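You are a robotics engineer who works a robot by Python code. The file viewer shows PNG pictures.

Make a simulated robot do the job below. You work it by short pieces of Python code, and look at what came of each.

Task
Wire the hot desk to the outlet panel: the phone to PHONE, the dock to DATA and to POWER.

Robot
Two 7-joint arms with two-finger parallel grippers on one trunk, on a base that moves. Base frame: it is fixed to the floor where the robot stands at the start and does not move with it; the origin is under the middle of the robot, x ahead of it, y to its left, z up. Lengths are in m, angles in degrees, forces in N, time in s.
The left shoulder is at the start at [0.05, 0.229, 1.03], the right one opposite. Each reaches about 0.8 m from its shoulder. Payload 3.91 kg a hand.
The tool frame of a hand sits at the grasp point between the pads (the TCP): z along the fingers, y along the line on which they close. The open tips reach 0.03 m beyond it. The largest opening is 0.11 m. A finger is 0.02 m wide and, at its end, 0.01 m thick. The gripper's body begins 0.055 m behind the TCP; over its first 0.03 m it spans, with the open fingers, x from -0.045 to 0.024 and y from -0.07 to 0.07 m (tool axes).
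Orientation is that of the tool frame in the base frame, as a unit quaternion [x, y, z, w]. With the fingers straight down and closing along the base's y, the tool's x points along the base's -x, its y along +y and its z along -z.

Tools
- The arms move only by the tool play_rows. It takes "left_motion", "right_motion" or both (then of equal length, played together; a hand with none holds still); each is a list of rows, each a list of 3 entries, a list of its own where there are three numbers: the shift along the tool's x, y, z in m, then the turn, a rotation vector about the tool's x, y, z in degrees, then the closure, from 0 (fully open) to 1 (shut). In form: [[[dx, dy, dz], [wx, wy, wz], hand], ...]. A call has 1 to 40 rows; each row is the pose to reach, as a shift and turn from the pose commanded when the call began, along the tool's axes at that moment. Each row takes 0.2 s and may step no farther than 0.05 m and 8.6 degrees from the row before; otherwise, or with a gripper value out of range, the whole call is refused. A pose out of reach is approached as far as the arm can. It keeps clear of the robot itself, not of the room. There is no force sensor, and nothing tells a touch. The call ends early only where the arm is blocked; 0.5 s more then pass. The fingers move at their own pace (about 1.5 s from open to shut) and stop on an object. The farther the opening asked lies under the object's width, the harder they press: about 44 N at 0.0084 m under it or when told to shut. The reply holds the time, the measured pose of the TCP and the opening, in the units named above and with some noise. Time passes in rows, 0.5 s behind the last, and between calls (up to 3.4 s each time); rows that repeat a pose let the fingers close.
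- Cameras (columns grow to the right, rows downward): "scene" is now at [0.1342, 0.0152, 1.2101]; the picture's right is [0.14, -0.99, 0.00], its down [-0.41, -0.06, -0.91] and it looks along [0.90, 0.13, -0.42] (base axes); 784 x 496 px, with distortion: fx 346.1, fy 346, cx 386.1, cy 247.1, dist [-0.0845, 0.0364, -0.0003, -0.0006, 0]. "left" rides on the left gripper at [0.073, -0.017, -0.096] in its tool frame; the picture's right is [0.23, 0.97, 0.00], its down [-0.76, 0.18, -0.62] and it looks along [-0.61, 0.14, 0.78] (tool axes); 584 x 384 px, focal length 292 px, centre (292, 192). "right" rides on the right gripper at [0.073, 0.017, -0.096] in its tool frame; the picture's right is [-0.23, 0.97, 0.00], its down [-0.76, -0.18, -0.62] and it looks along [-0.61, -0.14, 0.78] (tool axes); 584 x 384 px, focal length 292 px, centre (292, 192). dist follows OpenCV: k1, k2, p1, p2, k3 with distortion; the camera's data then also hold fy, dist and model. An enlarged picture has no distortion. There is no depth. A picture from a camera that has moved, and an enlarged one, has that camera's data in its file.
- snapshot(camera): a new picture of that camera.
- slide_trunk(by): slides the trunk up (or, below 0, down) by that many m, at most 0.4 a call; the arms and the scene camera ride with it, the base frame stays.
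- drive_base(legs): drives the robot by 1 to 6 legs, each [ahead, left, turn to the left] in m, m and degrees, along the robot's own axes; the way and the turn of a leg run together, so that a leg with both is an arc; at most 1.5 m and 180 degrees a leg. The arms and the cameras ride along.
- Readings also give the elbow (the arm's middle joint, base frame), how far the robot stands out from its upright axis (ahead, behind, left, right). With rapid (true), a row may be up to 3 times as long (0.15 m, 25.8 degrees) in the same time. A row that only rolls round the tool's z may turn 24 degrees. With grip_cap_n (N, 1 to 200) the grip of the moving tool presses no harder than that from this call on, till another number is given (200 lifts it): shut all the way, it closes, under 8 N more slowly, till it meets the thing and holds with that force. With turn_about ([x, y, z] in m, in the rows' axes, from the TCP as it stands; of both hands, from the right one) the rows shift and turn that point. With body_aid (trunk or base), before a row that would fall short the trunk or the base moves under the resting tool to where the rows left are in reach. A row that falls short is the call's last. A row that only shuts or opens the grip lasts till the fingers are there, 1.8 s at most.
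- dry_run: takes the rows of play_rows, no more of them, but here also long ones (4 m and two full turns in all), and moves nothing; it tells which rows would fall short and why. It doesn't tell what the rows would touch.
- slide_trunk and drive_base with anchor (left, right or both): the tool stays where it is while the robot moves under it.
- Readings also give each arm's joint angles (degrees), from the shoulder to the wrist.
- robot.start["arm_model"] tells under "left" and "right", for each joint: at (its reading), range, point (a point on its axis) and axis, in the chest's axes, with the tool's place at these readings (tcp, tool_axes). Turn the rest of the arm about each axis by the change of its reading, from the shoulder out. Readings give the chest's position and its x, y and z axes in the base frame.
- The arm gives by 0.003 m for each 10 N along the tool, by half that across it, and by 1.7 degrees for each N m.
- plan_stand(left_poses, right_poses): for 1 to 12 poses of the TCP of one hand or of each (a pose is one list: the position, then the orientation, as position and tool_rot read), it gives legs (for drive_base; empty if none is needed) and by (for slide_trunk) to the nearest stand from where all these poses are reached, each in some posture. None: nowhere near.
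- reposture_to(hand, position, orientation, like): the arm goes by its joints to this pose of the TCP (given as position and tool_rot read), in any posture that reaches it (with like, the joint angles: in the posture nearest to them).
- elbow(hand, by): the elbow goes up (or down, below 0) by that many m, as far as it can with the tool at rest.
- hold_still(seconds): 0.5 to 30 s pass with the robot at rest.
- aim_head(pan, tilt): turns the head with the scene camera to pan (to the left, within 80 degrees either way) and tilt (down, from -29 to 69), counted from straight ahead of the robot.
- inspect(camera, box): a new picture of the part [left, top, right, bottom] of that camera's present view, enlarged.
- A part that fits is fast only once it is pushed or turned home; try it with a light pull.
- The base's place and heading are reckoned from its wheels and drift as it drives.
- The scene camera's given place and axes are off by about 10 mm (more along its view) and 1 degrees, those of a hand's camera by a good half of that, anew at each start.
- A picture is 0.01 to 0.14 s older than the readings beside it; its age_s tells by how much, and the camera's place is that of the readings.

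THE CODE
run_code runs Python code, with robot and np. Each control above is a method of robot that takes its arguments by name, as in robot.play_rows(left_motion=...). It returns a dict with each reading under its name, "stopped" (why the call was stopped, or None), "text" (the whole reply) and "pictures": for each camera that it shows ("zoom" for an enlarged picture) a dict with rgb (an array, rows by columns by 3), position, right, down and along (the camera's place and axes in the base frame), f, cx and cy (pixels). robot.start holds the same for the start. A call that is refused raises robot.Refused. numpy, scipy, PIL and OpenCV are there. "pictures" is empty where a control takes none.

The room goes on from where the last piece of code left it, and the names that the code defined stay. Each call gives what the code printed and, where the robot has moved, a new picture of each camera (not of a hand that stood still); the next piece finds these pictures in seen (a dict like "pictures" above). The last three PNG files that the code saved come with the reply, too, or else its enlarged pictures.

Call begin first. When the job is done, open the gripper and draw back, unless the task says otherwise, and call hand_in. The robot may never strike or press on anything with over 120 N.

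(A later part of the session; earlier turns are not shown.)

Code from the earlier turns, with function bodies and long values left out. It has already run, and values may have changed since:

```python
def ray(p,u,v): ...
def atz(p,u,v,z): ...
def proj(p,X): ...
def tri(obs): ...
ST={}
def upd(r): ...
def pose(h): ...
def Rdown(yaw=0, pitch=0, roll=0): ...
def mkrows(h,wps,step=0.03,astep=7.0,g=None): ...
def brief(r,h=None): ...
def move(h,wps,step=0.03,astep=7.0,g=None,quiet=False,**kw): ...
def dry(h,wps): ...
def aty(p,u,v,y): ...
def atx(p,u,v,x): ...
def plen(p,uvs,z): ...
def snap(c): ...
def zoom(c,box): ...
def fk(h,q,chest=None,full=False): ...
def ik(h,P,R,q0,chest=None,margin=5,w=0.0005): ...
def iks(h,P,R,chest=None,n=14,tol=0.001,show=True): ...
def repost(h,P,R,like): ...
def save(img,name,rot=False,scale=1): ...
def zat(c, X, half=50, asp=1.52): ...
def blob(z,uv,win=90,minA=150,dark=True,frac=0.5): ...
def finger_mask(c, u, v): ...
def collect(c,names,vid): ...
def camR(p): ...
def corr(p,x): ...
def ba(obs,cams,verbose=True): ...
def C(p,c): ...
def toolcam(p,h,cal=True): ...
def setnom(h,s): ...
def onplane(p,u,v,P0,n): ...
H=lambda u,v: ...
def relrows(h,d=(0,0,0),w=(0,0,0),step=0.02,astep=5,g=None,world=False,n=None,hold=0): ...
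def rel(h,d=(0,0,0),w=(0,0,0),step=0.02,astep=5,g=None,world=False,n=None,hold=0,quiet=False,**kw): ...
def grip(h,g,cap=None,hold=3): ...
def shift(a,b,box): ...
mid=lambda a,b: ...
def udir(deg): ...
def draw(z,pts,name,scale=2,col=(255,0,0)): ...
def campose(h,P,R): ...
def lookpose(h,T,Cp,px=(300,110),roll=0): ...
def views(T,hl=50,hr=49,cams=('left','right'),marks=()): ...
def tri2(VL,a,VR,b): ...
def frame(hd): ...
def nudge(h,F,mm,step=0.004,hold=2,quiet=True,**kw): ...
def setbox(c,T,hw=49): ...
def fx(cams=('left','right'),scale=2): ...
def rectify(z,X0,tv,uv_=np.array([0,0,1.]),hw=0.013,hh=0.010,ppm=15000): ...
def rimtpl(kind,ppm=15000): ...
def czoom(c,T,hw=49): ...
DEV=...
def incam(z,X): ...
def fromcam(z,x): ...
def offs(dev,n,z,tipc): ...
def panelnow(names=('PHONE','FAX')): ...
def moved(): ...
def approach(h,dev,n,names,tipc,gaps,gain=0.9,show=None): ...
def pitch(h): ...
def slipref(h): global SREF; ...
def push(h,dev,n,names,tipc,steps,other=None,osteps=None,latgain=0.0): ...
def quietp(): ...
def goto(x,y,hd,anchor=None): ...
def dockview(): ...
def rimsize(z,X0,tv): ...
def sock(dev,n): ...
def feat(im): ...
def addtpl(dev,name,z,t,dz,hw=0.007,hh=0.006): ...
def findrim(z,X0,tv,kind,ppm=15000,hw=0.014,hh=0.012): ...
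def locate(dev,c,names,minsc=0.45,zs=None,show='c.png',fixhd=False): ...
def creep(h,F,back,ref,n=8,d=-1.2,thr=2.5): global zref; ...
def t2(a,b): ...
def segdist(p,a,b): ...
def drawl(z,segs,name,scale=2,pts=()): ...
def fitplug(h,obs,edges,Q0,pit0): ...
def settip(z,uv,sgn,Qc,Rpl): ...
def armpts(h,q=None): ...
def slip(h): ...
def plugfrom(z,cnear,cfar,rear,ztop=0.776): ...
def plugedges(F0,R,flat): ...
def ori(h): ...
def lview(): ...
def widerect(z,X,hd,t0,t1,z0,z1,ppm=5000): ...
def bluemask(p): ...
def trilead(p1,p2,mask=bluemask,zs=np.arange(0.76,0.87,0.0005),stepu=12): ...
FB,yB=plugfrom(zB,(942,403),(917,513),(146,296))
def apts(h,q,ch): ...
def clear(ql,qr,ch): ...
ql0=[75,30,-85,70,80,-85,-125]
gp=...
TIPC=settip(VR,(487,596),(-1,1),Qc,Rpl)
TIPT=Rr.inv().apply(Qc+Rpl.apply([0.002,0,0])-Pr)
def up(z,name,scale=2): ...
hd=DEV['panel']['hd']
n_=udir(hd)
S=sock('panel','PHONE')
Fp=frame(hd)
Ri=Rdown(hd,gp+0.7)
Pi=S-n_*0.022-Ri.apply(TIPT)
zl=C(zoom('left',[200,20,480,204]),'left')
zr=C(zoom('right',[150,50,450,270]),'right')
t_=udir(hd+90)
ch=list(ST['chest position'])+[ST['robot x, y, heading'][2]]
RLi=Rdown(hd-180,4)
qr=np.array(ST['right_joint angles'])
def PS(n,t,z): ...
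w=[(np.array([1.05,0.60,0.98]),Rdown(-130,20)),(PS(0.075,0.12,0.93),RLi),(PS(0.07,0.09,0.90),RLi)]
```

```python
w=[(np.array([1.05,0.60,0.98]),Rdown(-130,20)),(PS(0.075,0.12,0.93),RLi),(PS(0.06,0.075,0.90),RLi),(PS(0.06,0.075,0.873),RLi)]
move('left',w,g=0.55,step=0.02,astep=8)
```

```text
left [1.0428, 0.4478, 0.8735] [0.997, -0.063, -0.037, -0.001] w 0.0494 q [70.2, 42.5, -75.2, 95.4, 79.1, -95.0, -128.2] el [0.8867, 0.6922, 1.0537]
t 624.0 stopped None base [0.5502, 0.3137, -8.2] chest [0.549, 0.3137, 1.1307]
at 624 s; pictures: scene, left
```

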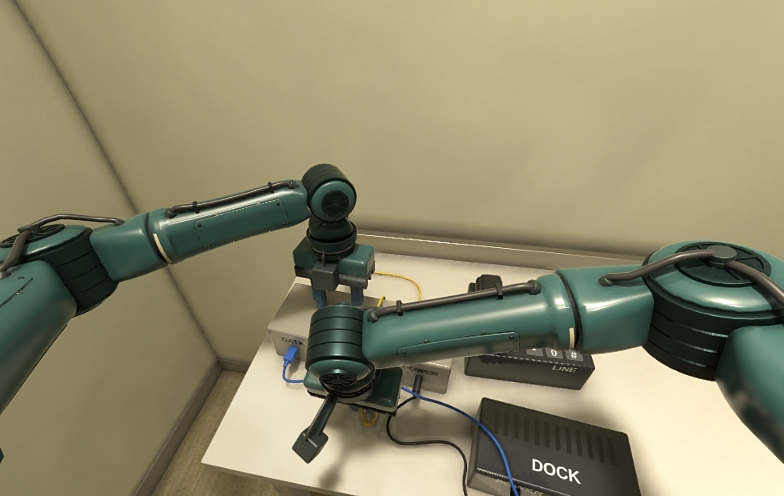

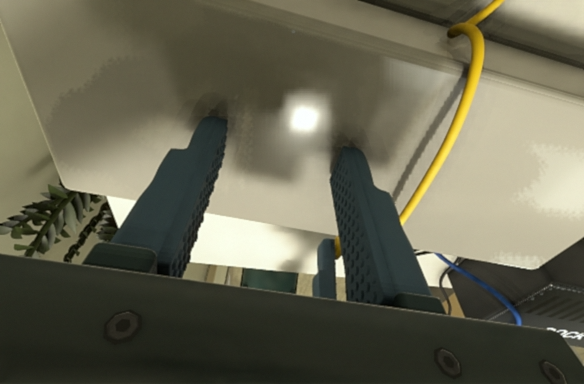

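```python
move('left',[(PS(0.055,0.06,0.871),RLi),(PS(0.05,-0.015,0.871),RLi)],step=0.01)
upd(robot.hold_still(seconds=0.5))
zr=C(zoom('right',[150,70,450,290]),'right'); up(zr,'b.png')
```

```text
left [1.0224, 0.3568, 0.8707] [0.997, -0.066, -0.032, -0.002] w 0.0494 q [70.4, 29.5, -76.4, 93.8, 76.4, -96.2, -117.6] el [0.9161, 0.6306, 1.0444]
t 626.5 stopped None base [0.5502, 0.3137, -8.2] chest [0.5486, 0.3138, 1.1307]
at 627 s; pictures: scene, left, b.png
```

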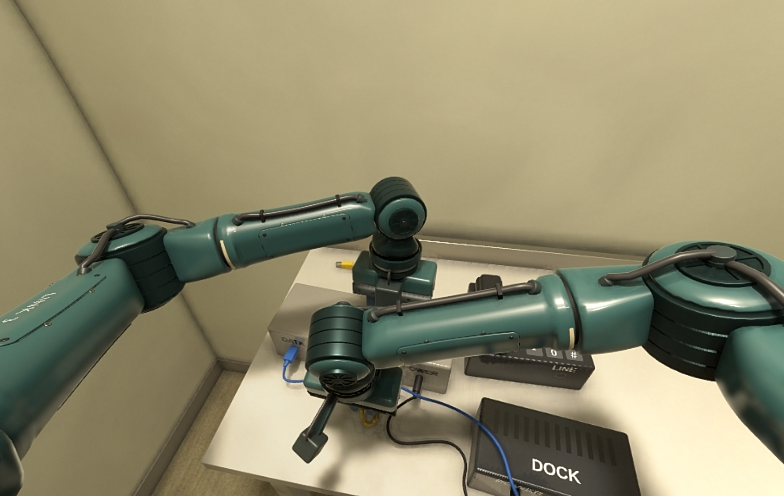

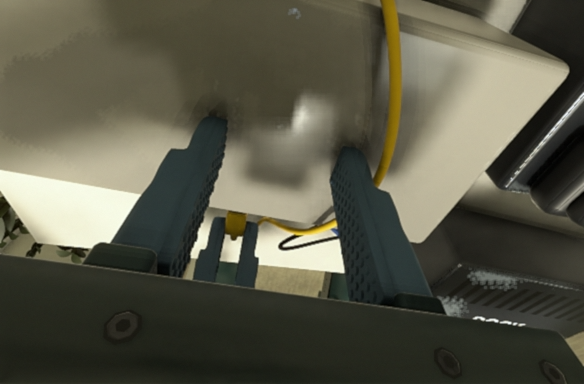

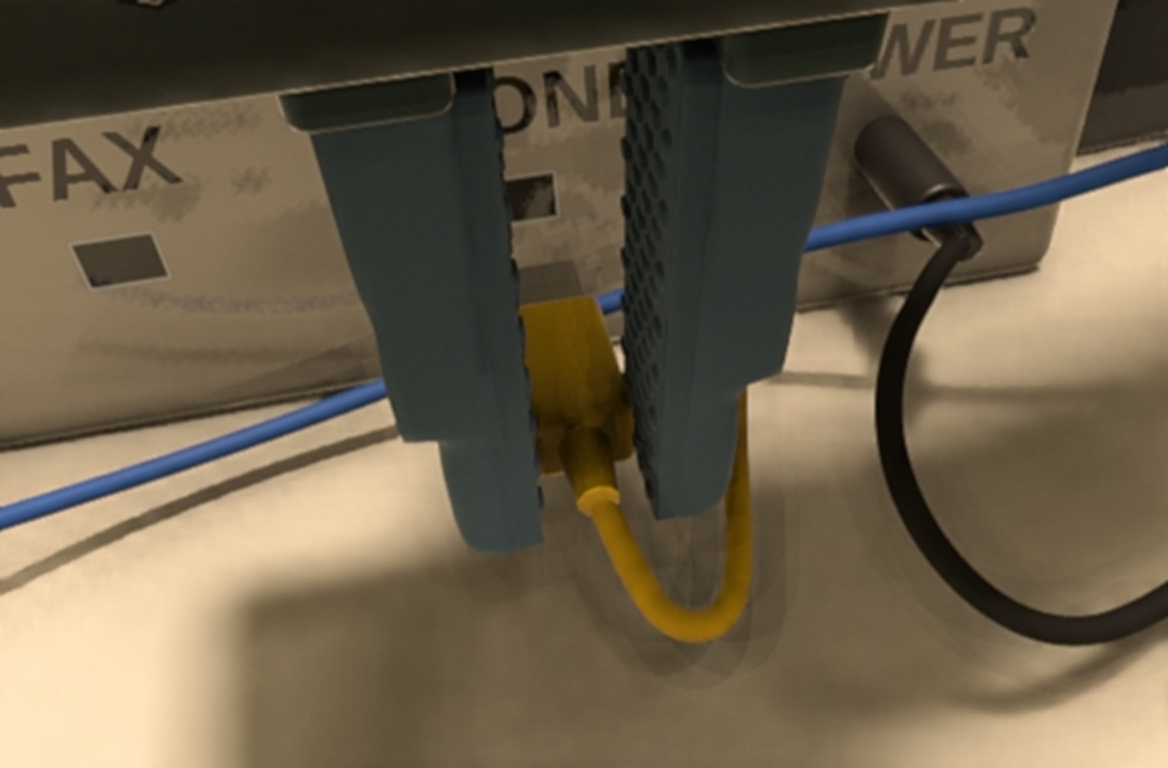

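```python
move('left',[(PS(0.055,0.012,0.875),RLi),(PS(0.13,0.014,0.885),RLi)],step=0.012)
upd(robot.hold_still(seconds=0.5))
p=C(snap('left'),'left')
segs=[(PS(0.11,-0.1,0.836),PS(0.11,0.18,0.836)),(PS(0.11,-0.1,0.763),PS(0.11,0.18,0.763)),(PS(0.11,0,0.763),PS(0.11,0,0.836))]
drawl(p,segs,'a.png')
```

```text
left [1.1041, 0.3786, 0.8845] [0.997, -0.067, -0.038, -0.001] w 0.0495 q [74.5, 25.2, -74.8, 73.1, 77.3, -96.7, -133.8] el [0.9247, 0.6072, 1.059]
t 629.3 stopped None base [0.5502, 0.3137, -8.2] chest [0.549, 0.3137, 1.1306]
at 630 s; pictures: scene, left, a.png
```

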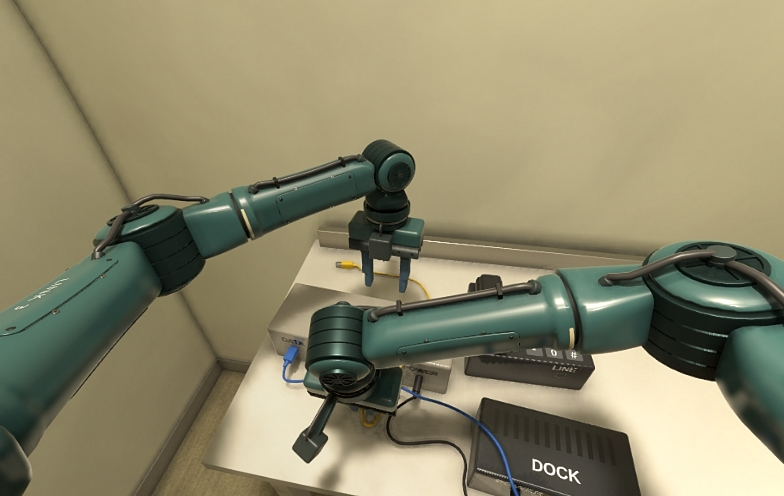

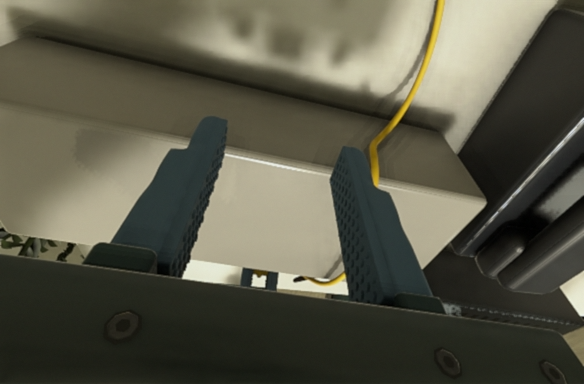

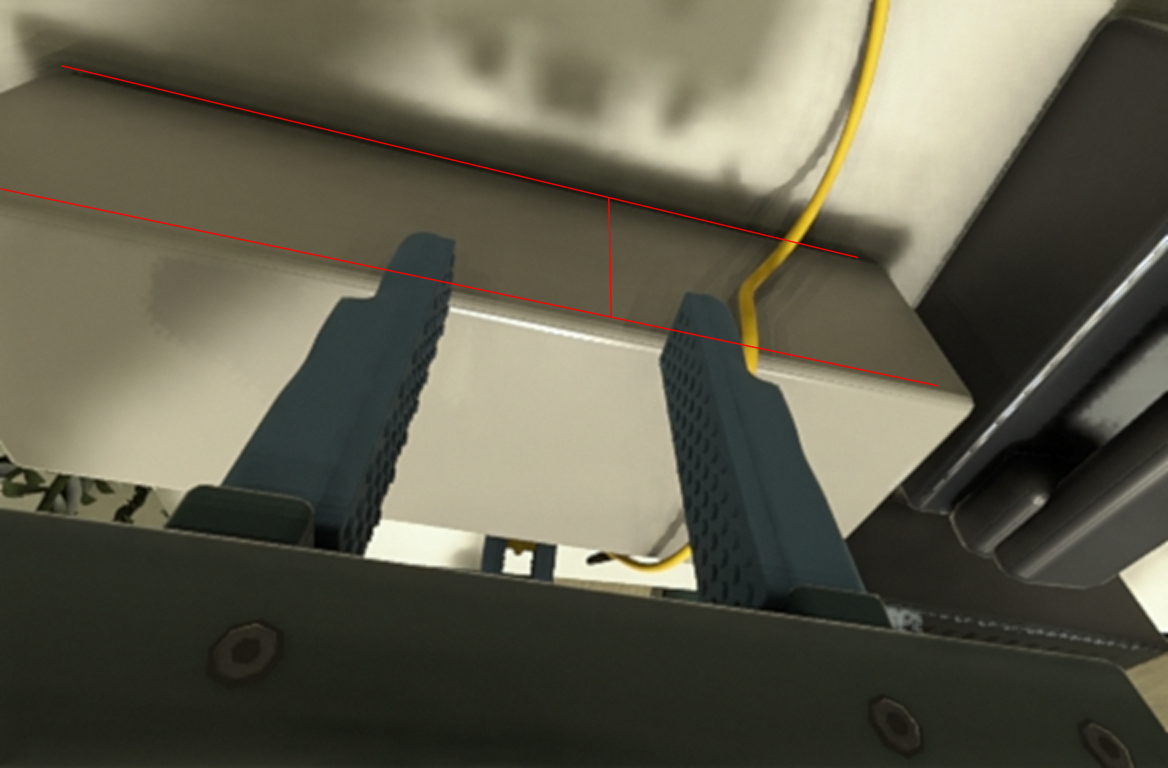

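```python
move('left',[(PS(0.128,0.017,0.86),RLi),(PS(0.128,0.017,0.822),RLi)],step=0.01)
zs=locate('panel','right',['FAX','qF','qX'],fixhd=True)
print(offs('panel','PHONE',zs['FAX'],TIPC))
zR=czoom('right',sock('panel','POWER')+t_*(-0.02)+[0,0,0.0185]); zN=czoom('right',sock('panel','PHONE')+[0,0,0.01])
save(np.hstack([rectify(zR,sock('panel','POWER')+t_*(-0.02)+[0,0,0.0185],t_,hw=0.018,hh=0.018),rectify(zN,sock('panel','PHONE')+[0,0,0.01],t_,hw=0.018,hh=0.018)]),'a.png')
```

```text
left [1.1034, 0.3802, 0.8205] [0.997, -0.067, -0.033, -0.003] w 0.0495 q [69.3, 24.1, -78.0, 69.5, 73.8, -89.2, -135.6] el [0.9173, 0.6014, 1.032]
t 631.6 stopped None base [0.5502, 0.3137, -8.2] chest [0.5489, 0.3137, 1.1343]
panel [0.9657 0.3111 0.7997] -7.45 [('FAX', 0.9), ('qF', 0.98), ('qX', 0.92)] res [ 0.6 -0.5 -0.4  0.3 -0.1  0.1]
[24.0909 -0.0464  0.0473]
at 632 s; pictures: scene, left, c.png, a.png
```

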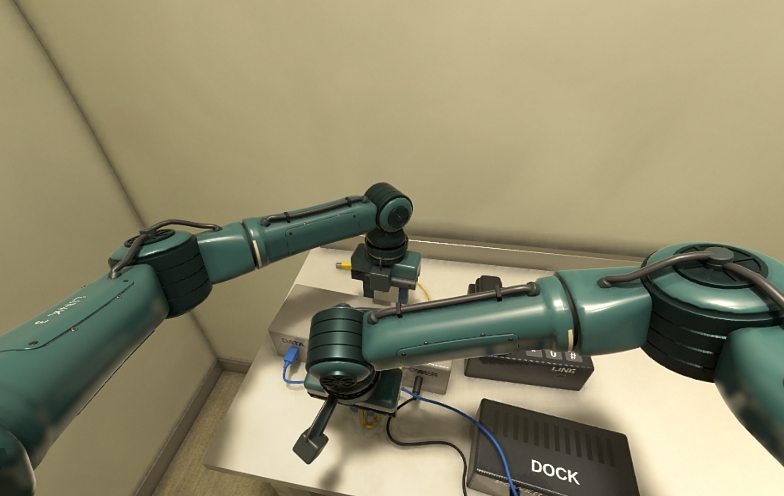

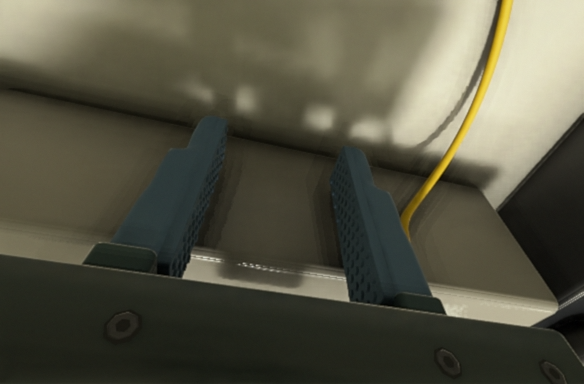

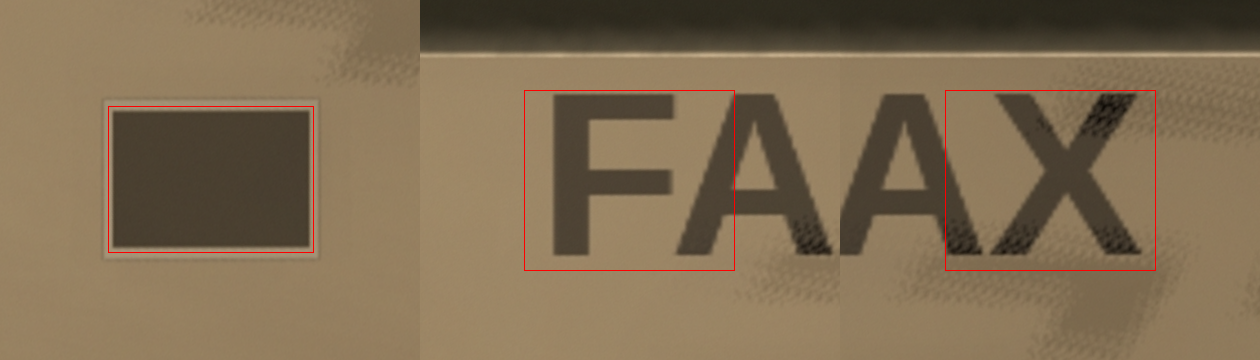

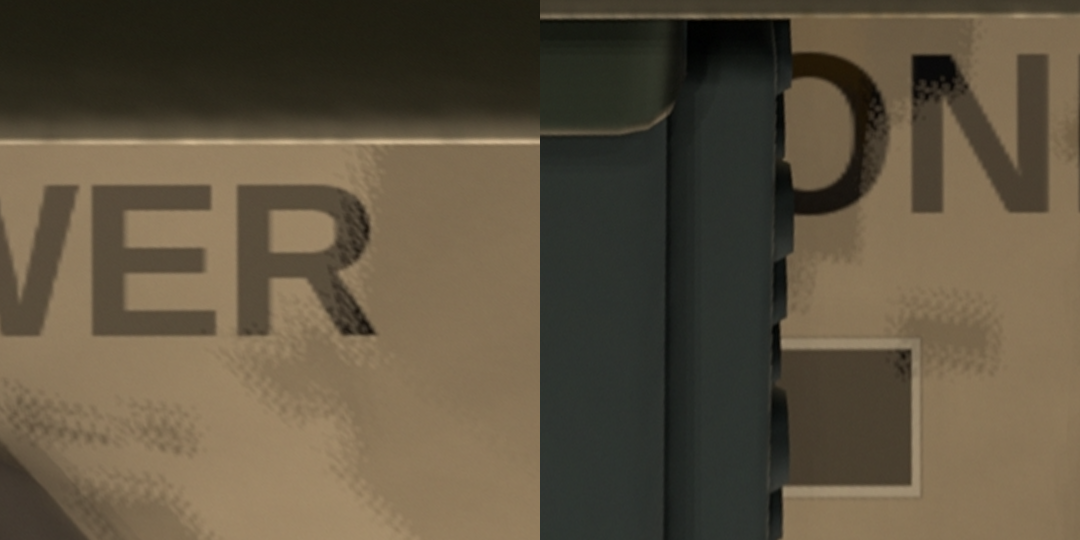

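```python
addtpl('panel','qR',zR,-0.021,0.0188,hw=0.007,hh=0.0062); addtpl('panel','qN',zN,0.0703-0.011,0.019,hw=0.006,hh=0.0065)
PN=['FAX','qF','qN','qR']
back=sock('panel','PHONE')+n_*0.11
creep('left',Fp,back,sock('panel','FAX'),n=8)
o,zs=approach('right','panel','PHONE',PN,TIPC,[10,5,2])
z=czoom('right',sock('panel','PHONE'),hw=49); up(z,'a.png')
```

```text
0 [13.8 16.5 21.2] 3.8 [0.93 0.03]
1 [13.9 15.5 21.3] 3.8 [0.51 0.14]
2 [12.9 14.7 20.8] 3.8 [0.35 0.15]
3 [12.6 14.5 21.5] 3.8 [0.08 0.14]
4 [12.1 15.9 21.9] 3.68 [0.72 0.17]
5 [11.9 15.5 22.4] 3.33 [ 1.89 -0.08]
6 [11.  16.  22.5] 3.22 [ 3.81 -3.63]
panel [0.9648 0.3113 0.7997] -7.56 [('FAX', 0.9), ('qF', 0.98), ('qN', 0.95), ('qR', 0.94)] res [ 0.6 -0.5 -0.6  0.3  0.1  0.1 -0.1  0. ]
  off [22.9833  0.1355  0.2123]
panel [0.9657 0.3105 0.7996] -7.61 [('FAX', 0.9), ('qF', 0.98), ('qN', 0.74), ('qR', 0.83)] res [ 0.6 -0.5 -0.6  0.3  0.   0.1 -0.   0. ]
  off [ 8.6436 -0.8687  1.086 ]
panel [0.9633 0.3119 0.8007] -7.67 [('FAX', 0.9), ('qF', 0.98), ('qN', 0.79), ('qR', 0.82)] res [ 0.4 -0.3 -0.6  0.1  0.5 -0.  -0.3  0.2]
  off [ 4.6064  0.9074 -0.5253]
panel [0.9647 0.3108 0.8009] -7.79 [('FAX', 0.9), ('qF', 0.98), ('qN', 0.73), ('qR', 0.82)] res [ 0.4 -0.5 -0.8  0.   1.   0.  -0.5  0.4]
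  off [ 2.8839 -0.2049  0.0115]
at 641 s; pictures: scene, right, left, a.png
```

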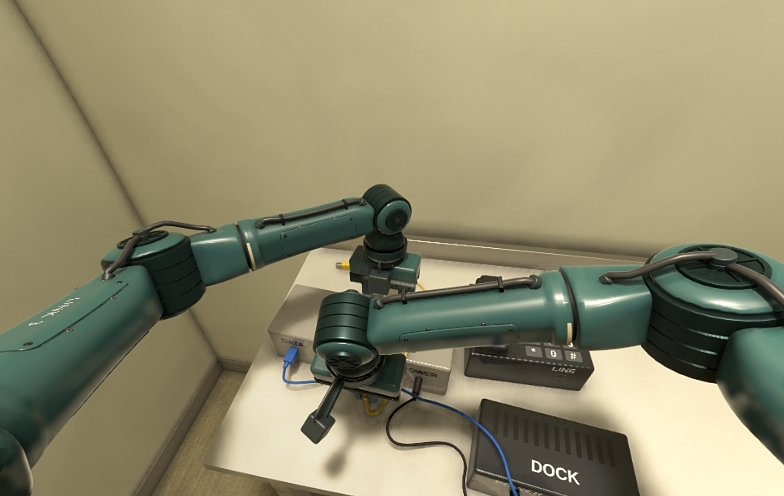

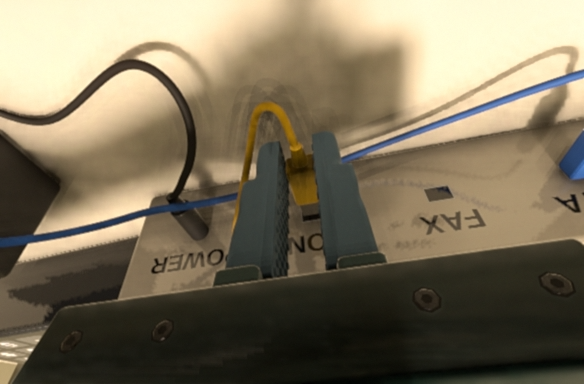

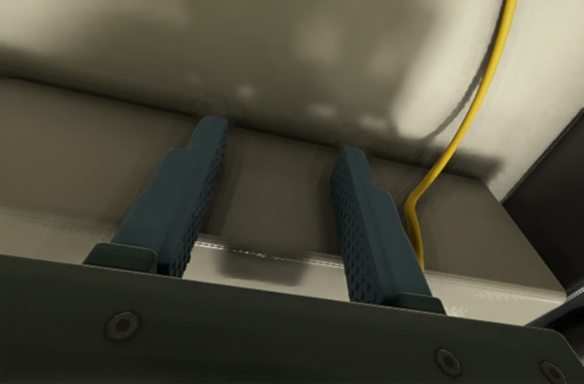

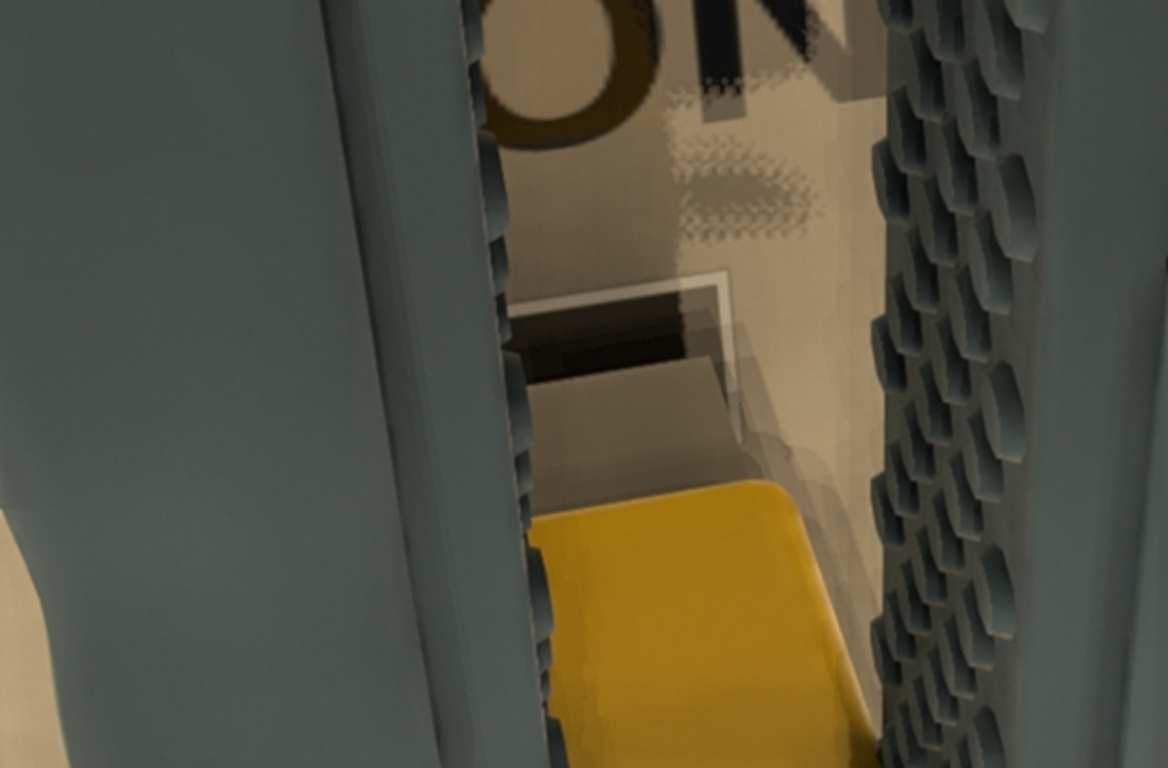

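```python
slipref('right')
o=push('right','panel','PHONE',PN,TIPC,[2,2,2,2,2],other='left',osteps=[0,0,0.5,1,1])
```

```text
[2. 0. 0.] off [ 0.57 -0.97  0.73] hd -7.62 sock [913.3 509.9 799.7] pitch 11.25 slip [0.   0.02] other [1036.5  526.4  822. ] 3.22 
[2. 0. 0.] off [-1.22 -0.8   0.46] hd -7.63 sock [912.1 508.9 799.6] pitch 11.15 slip [-0.05  0.01] other [1036.5  526.3  822. ] 3.22 
[2. 0. 0.] off [-3.05  0.06  0.17] hd -7.81 sock [913.3 509.4 801. ] pitch 11.14 slip [-0.11 -0.23] other [1036.6  526.5  821.8] 3.33 
[2. 0. 0.] off [-4.08  0.12  0.15] hd -7.66 sock [913.  509.1 801.1] pitch 10.8 slip [-0.12 -0.22] other [1034.7  525.9  821.6] 2.99 
[2. 0. 0.] off [-6.63  0.14  0.15] hd -7.55 sock [913.9 510.1 799.3] pitch 11.01 slip [-0.1  -0.27] other [1034.7  525.9  821.7] 2.98
at 646 s; pictures: scene, right, 1701_zoom.png, 1703_zoom.png, 1704_zoom.png
```

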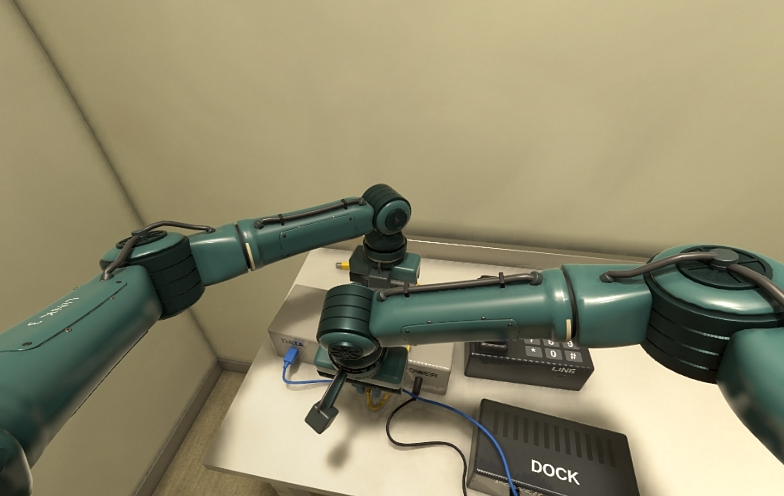

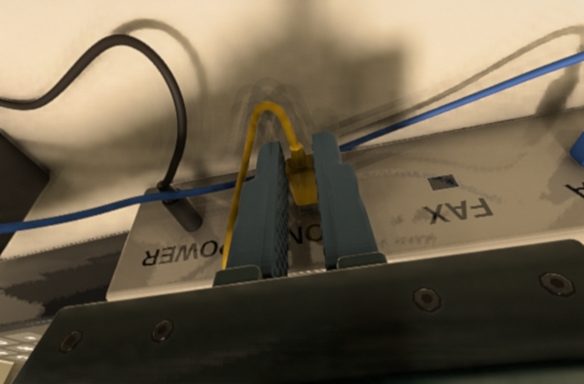

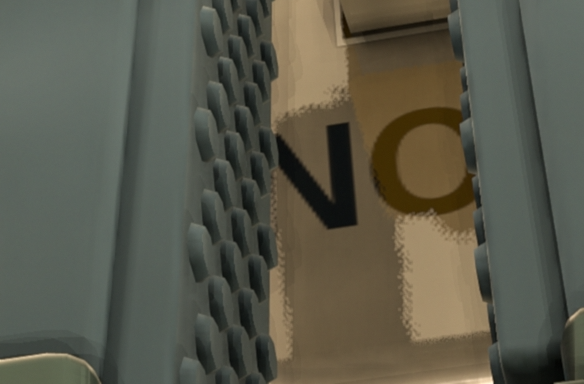

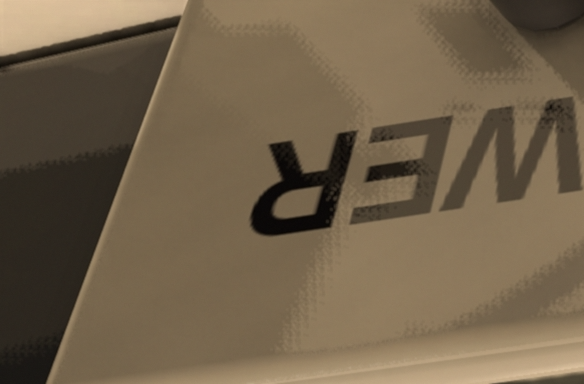

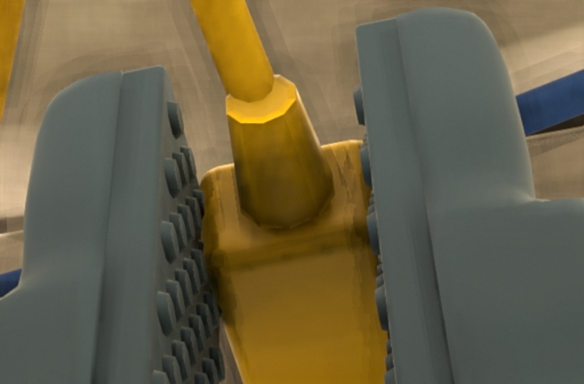

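```python
PN=['FAX','qF','qR']
o=push('right','panel','PHONE',PN,TIPC,[2,2,2,2],other='left',osteps=[1,1,1,1])
```

```text
[2. 0. 0.] off [-7.31  0.13  0.15] hd -7.73 sock [915.5 505.5 799.9] pitch 10.8 slip [-0.13 -0.24] other [1036.5  521.6  821.4] 2.63 
[2. 0. 0.] off [-8.22  0.06  0.17] hd -7.66 sock [914.4 504.6 799.4] pitch 10.58 slip [-0.16 -0.25] other [1036.3  522.1  822.4] 2.40 
[2. 0. 0.] off [-8.91  0.02  0.17] hd -7.67 sock [914.4 505.8 800.1] pitch 10.58 slip [-0.15 -0.27] other [1036.1  522.5  822.3] 2.06 
[2. 0. 0.] off [-11.99   0.02   0.19] hd -7.71 sock [915.2 506.3 799.6] pitch 10.47 slip [-0.39 -0.12] other [1036.1  522.5  822.5] 2.06
at 650 s; pictures: scene, right, 1734_zoom.png, 1736_zoom.png, 1737_zoom.png
```

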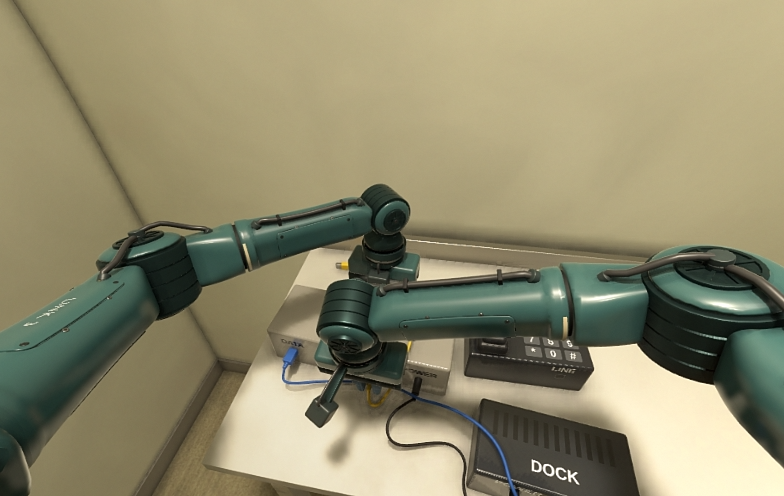

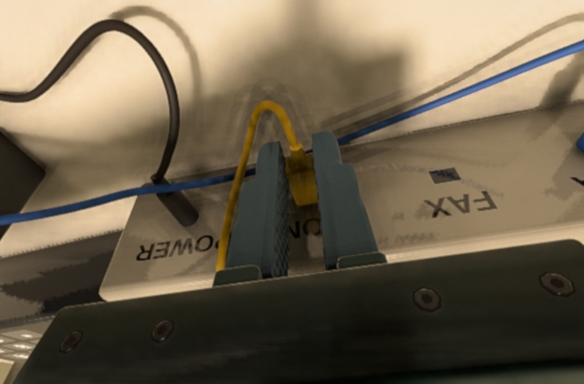

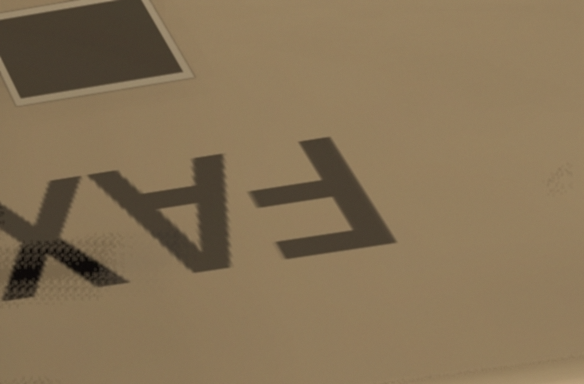

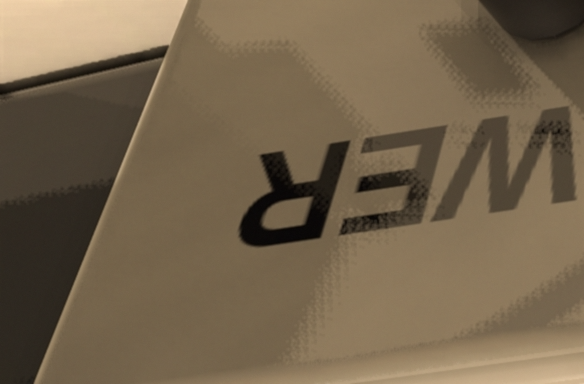

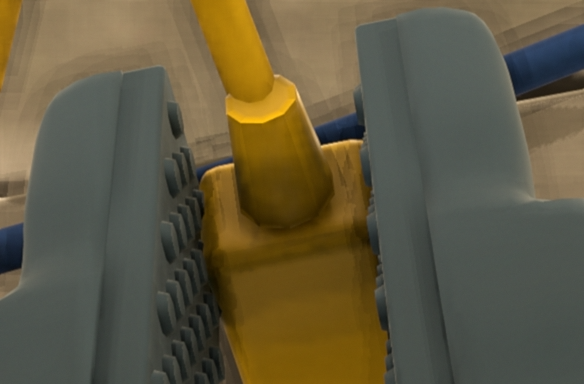

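```python
o=push('right','panel','PHONE',PN,TIPC,[1.5,1.5,1.0],other='left',osteps=[0.5,0.5,0.5])
```

```text
[1.5 0.  0. ] off [-13.54  -0.04   0.24] hd -7.65 sock [913.3 507.7 800.6] pitch 10.58 slip [-0.47 -0.21] other [1033.   525.4  824.4] 2.07 
[1.5 0.  0. ] off [-13.56  -0.03   0.28] hd -7.64 sock [912.6 508.9 799.3] pitch 10.12 slip [-0.47 -0.24] other [1032.9  525.6  824.8] 2.06 
[1. 0. 0.] off [-13.56  -0.04   0.29] hd -7.64 sock [912.6 508.9 799.3] pitch 10.01 slip [-0.45 -0.28] other [1032.9  525.6  824.8] 2.07
at 652 s; pictures: scene, 1759_zoom.png, 1761_zoom.png, 1762_zoom.png
```

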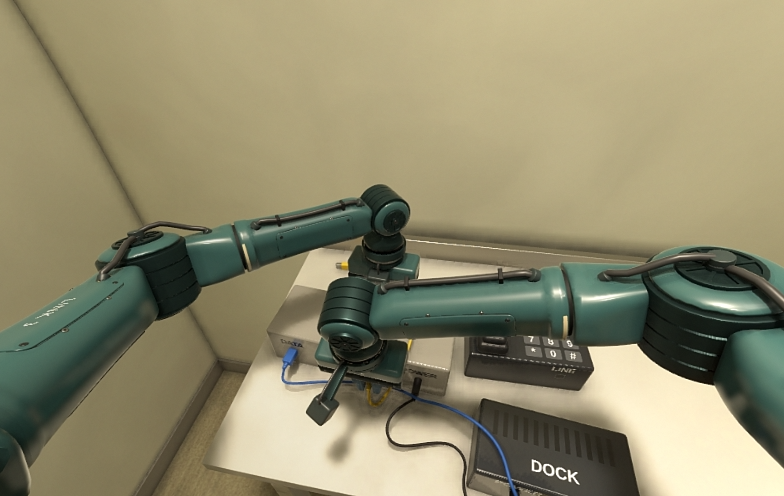

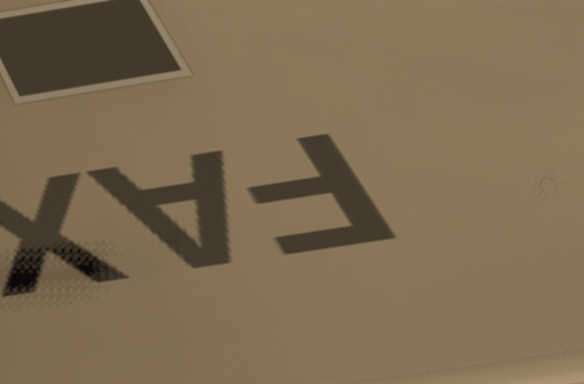

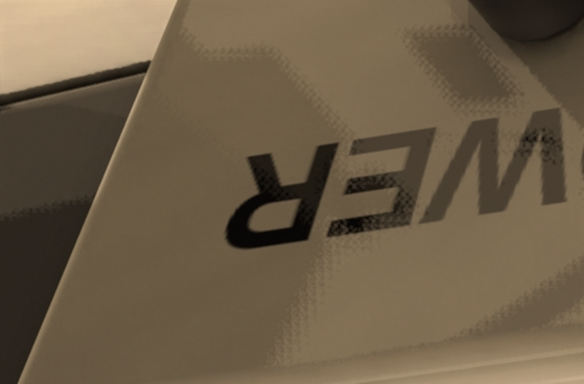

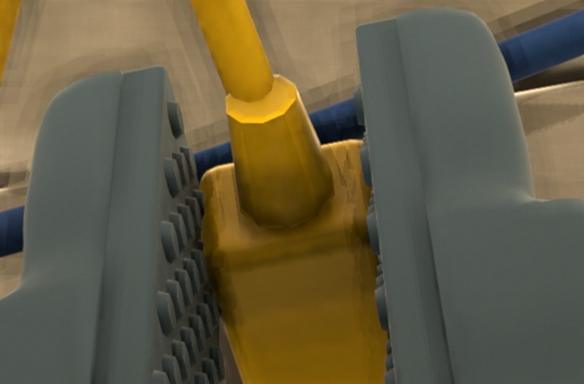

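```python
o=push('right','panel','PHONE',PN,TIPC,[-3,-2.5,-0.5],other='left',osteps=[-4,-5,-6])
o=push('right','panel','PHONE',PN,TIPC,[-2,-2])
```

```text
[-3.  0.  0.] off [-13.56   0.01   0.21] hd -7.78 sock [912.2 507.4 800.9] pitch 10.67 slip [-0.32 -0.35] other [1034.3  524.6  823.4] 2.64 
[-2.5  0.   0. ] off [-13.56   0.03   0.15] hd -7.67 sock [912.7 507.7 800.9] pitch 10.79 slip [-0.24 -0.4 ] other [1035.8  524.8  822.1] 3.68 
[-0.5  0.   0. ] off [-13.56   0.02   0.15] hd -7.78 sock [912.8 507.4 799.7] pitch 10.8 slip [-0.29 -0.38] other [1041.   522.5  821.7] 3.68 
[-2.  0.  0.] off [-13.54   0.03   0.1 ] hd -7.72 sock [910.5 508.9 800.3] pitch 11.01 slip [-0.19 -0.43]  
[-2.  0.  0.] off [-13.45   0.07   0.06] hd -7.73 sock [911.9 509.6 800.6] pitch 11.26 slip [-0.18 -0.48]
at 659 s; pictures: scene, left, 1800_zoom.png, 1802_zoom.png, 1803_zoom.png
```

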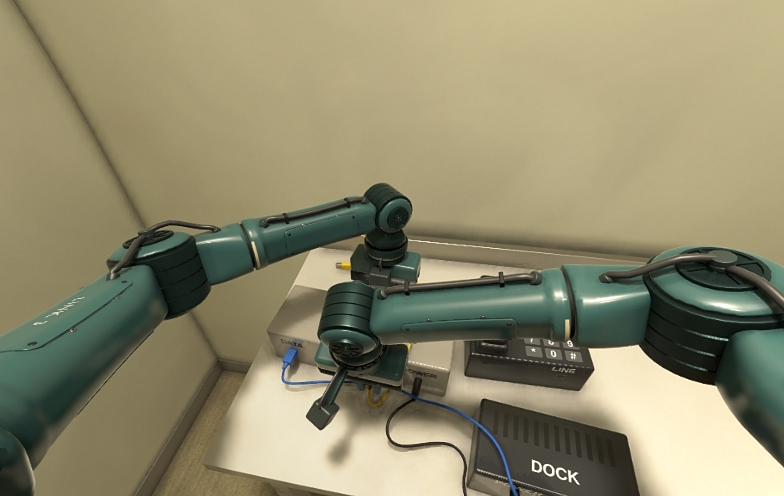

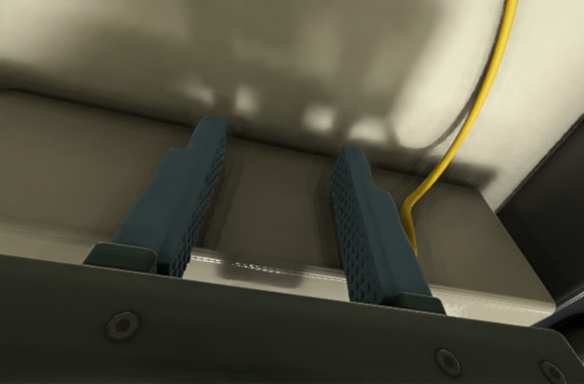

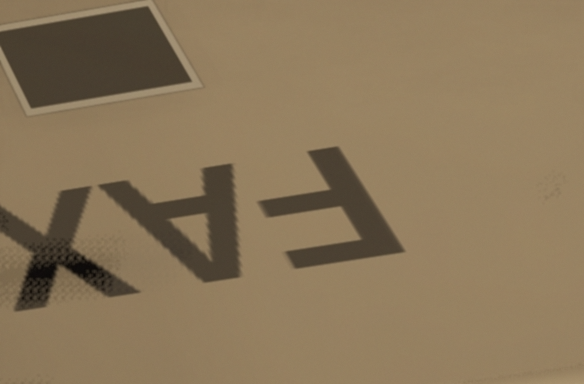

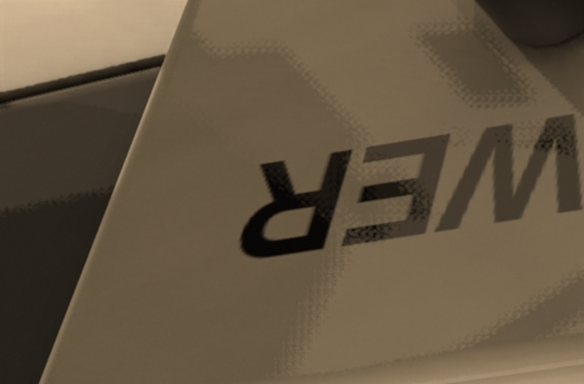

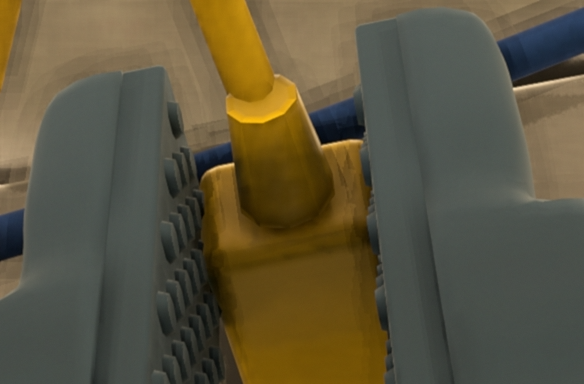

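```python
o=push('right','panel','PHONE',PN,TIPC,[-2.5,2.5,1.5])
grip('right',0.76)
rel('right',-n_*0.003+np.array([0,0,0.012]),world=True,step=0.006)
rel('right',-n_*0.008+np.array([0,0,0.05]),world=True,step=0.015)
rel('left',n_*0.004+np.array([0,0,0.09]),world=True,step=0.015)
z=czoom('right',sock('panel','PHONE')-n_*0.01,hw=70); up(z,'a.png')
```

```text
[-2.5  0.   0. ] off [-13.34   0.04   0.08] hd -7.98 sock [912.  509.2 800.4] pitch 11.6 slip [-0.13 -0.44]  
[2.5 0.  0. ] off [-13.29   0.1    0.05] hd -8.0 sock [912.3 510.  799.8] pitch 11.26 slip [-0.14 -0.47]  
[1.5 0.  0. ] off [-13.31   0.06   0.11] hd -7.94 sock [911.8 509.2 800.2] pitch 11.15 slip [-0.21 -0.38]  
right [0.9393, 0.3857, 0.8231] [0.06, 0.993, -0.005, 0.097] w 0.0266 q [82.7, -8.4, -106.0, 85.9, 72.2, -75.7, 97.9] el [0.8718, 0.1005, 1.0908]
t 662.8 stopped None base [0.5502, 0.3137, -8.2] chest [0.5499, 0.3144, 1.1338]
right [0.9366, 0.3853, 0.8343] [0.059, 0.993, -0.005, 0.097] w 0.0266 q [84.8, -8.3, -105.6, 87.5, 73.8, -76.2, 98.8] el [0.8737, 0.1012, 1.0989]
t 663.9 stopped None base [0.5502, 0.3137, -8.2] chest [0.5493, 0.3142, 1.1322]
right [0.9305, 0.3885, 0.8841] [0.06, 0.993, -0.005, 0.097] w 0.0266 q [89.1, -7.4, -100.2, 91.2, 77.6, -81.4, 99.5] el [0.8776, 0.095, 1.1235]
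t 665.1 stopped None base [0.5502, 0.3137, -8.2] chest [0.5493, 0.3142, 1.1322]
left [1.1049, 0.3808, 0.9124] [0.997, -0.067, -0.032, -0.003] w 0.0496 q [76.9, 25.5, -74.4, 73.8, 78.6, -98.6, -133.2] el [0.9239, 0.6095, 1.0741]
t 666.9 stopped None base [0.5501, 0.3137, -8.2] chest [0.5502, 0.3138, 1.1358]
at 667 s; pictures: scene, right, left, a.png
```

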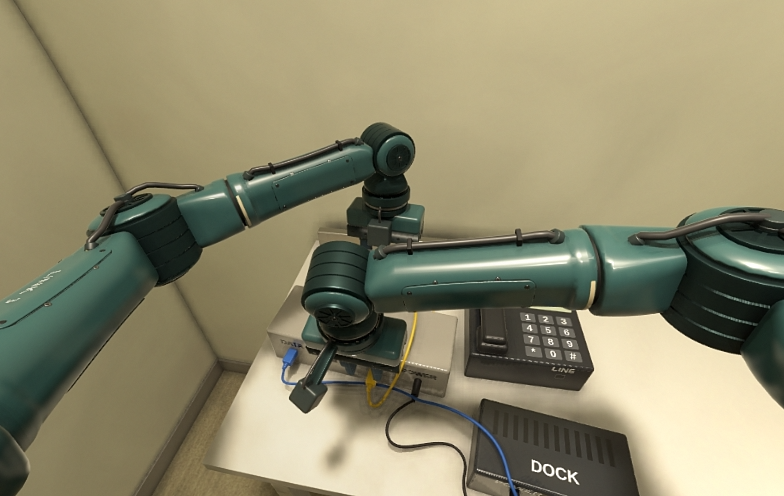

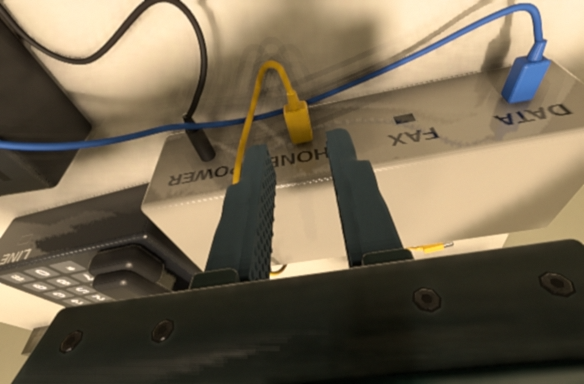

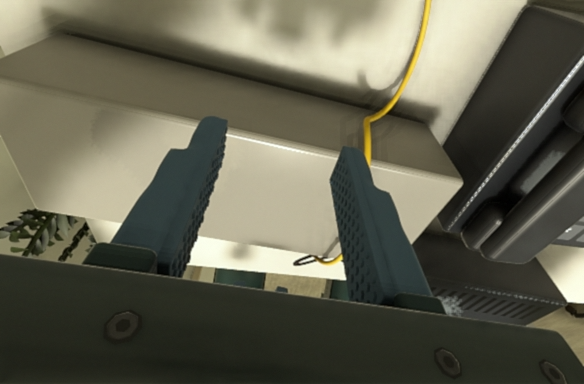

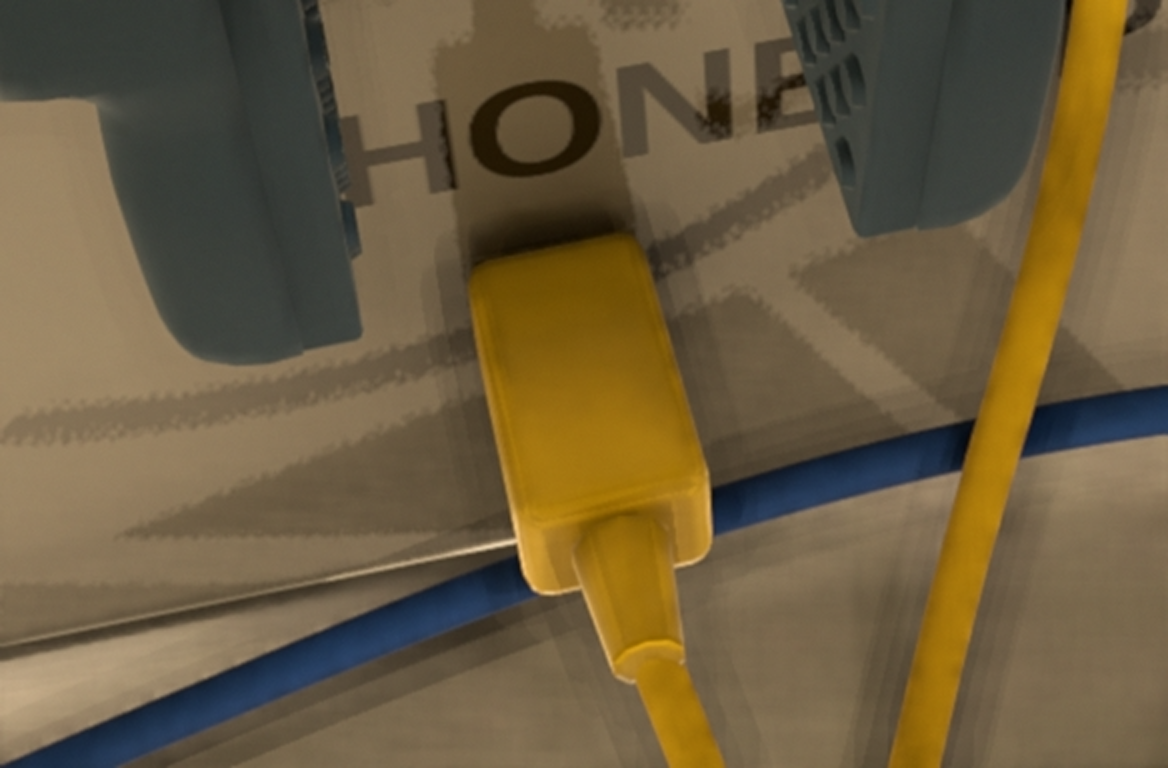

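```python
move('right',[(np.array([0.925,0.39,0.95]),None),(np.array([0.88,0.12,1.0]),Rdown(-8,10))],g=0.7)
w=[(np.array([1.13,0.43,0.95]),Rdown(-150,0)),(np.array([1.17,0.48,0.95]),Rdown(-80,0)),(np.array([1.20,0.49,0.92]),Rdown(0,0)),(np.array([1.215,0.49,0.86]),Rdown(0,0))]
dry('left',w+[(np.array([1.24,0.497,0.85]),Rdown(92,0)),(np.array([1.24,0.497,0.797]),Rdown(92,0))])
move('left',w,g=0.3,astep=8)
upd(robot.hold_still(seconds=0.5))
zB=czoom('left',FB-udir(yB)*0.01,hw=49); drawl(zB,plugedges(FB,frame(yB).T,False),'b.png')
```

```text
right [0.8787, 0.1151, 0.9998] [0.071, 0.994, -0.002, 0.087] w 0.0329 q [100.8, 48.4, -89.9, 132.0, 90.8, -89.7, 83.8] el [0.7518, -0.1658, 1.1773]
t 669.9 stopped None base [0.5501, 0.3137, -8.2] chest [0.5494, 0.314, 1.1359]
left hand would fall short: row 11, 12, 13, 14, 15, 16, 17, 18 (row 11: joint 7 at its end (1 is at the shoulder); short by 0.005 m and 160.0 degrees; the last pose is in reach with the trunk moved by -0.1 m; with body_aid the robot looks for a place from which the rows are in reach)
left [1.2171, 0.4889, 0.8602] [-0.002, 1.0, 0.001, -0.002] w 0.0775 q [73.6, 18.5, -60.9, 34.0, 61.7, -90.0, 19.9] el [0.9299, 0.5746, 1.0605]
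t 676.7 stopped None base [0.5502, 0.3137, -8.2] chest [0.5494, 0.3139, 1.136]
at 677 s; pictures: scene, right, left, b.png
```

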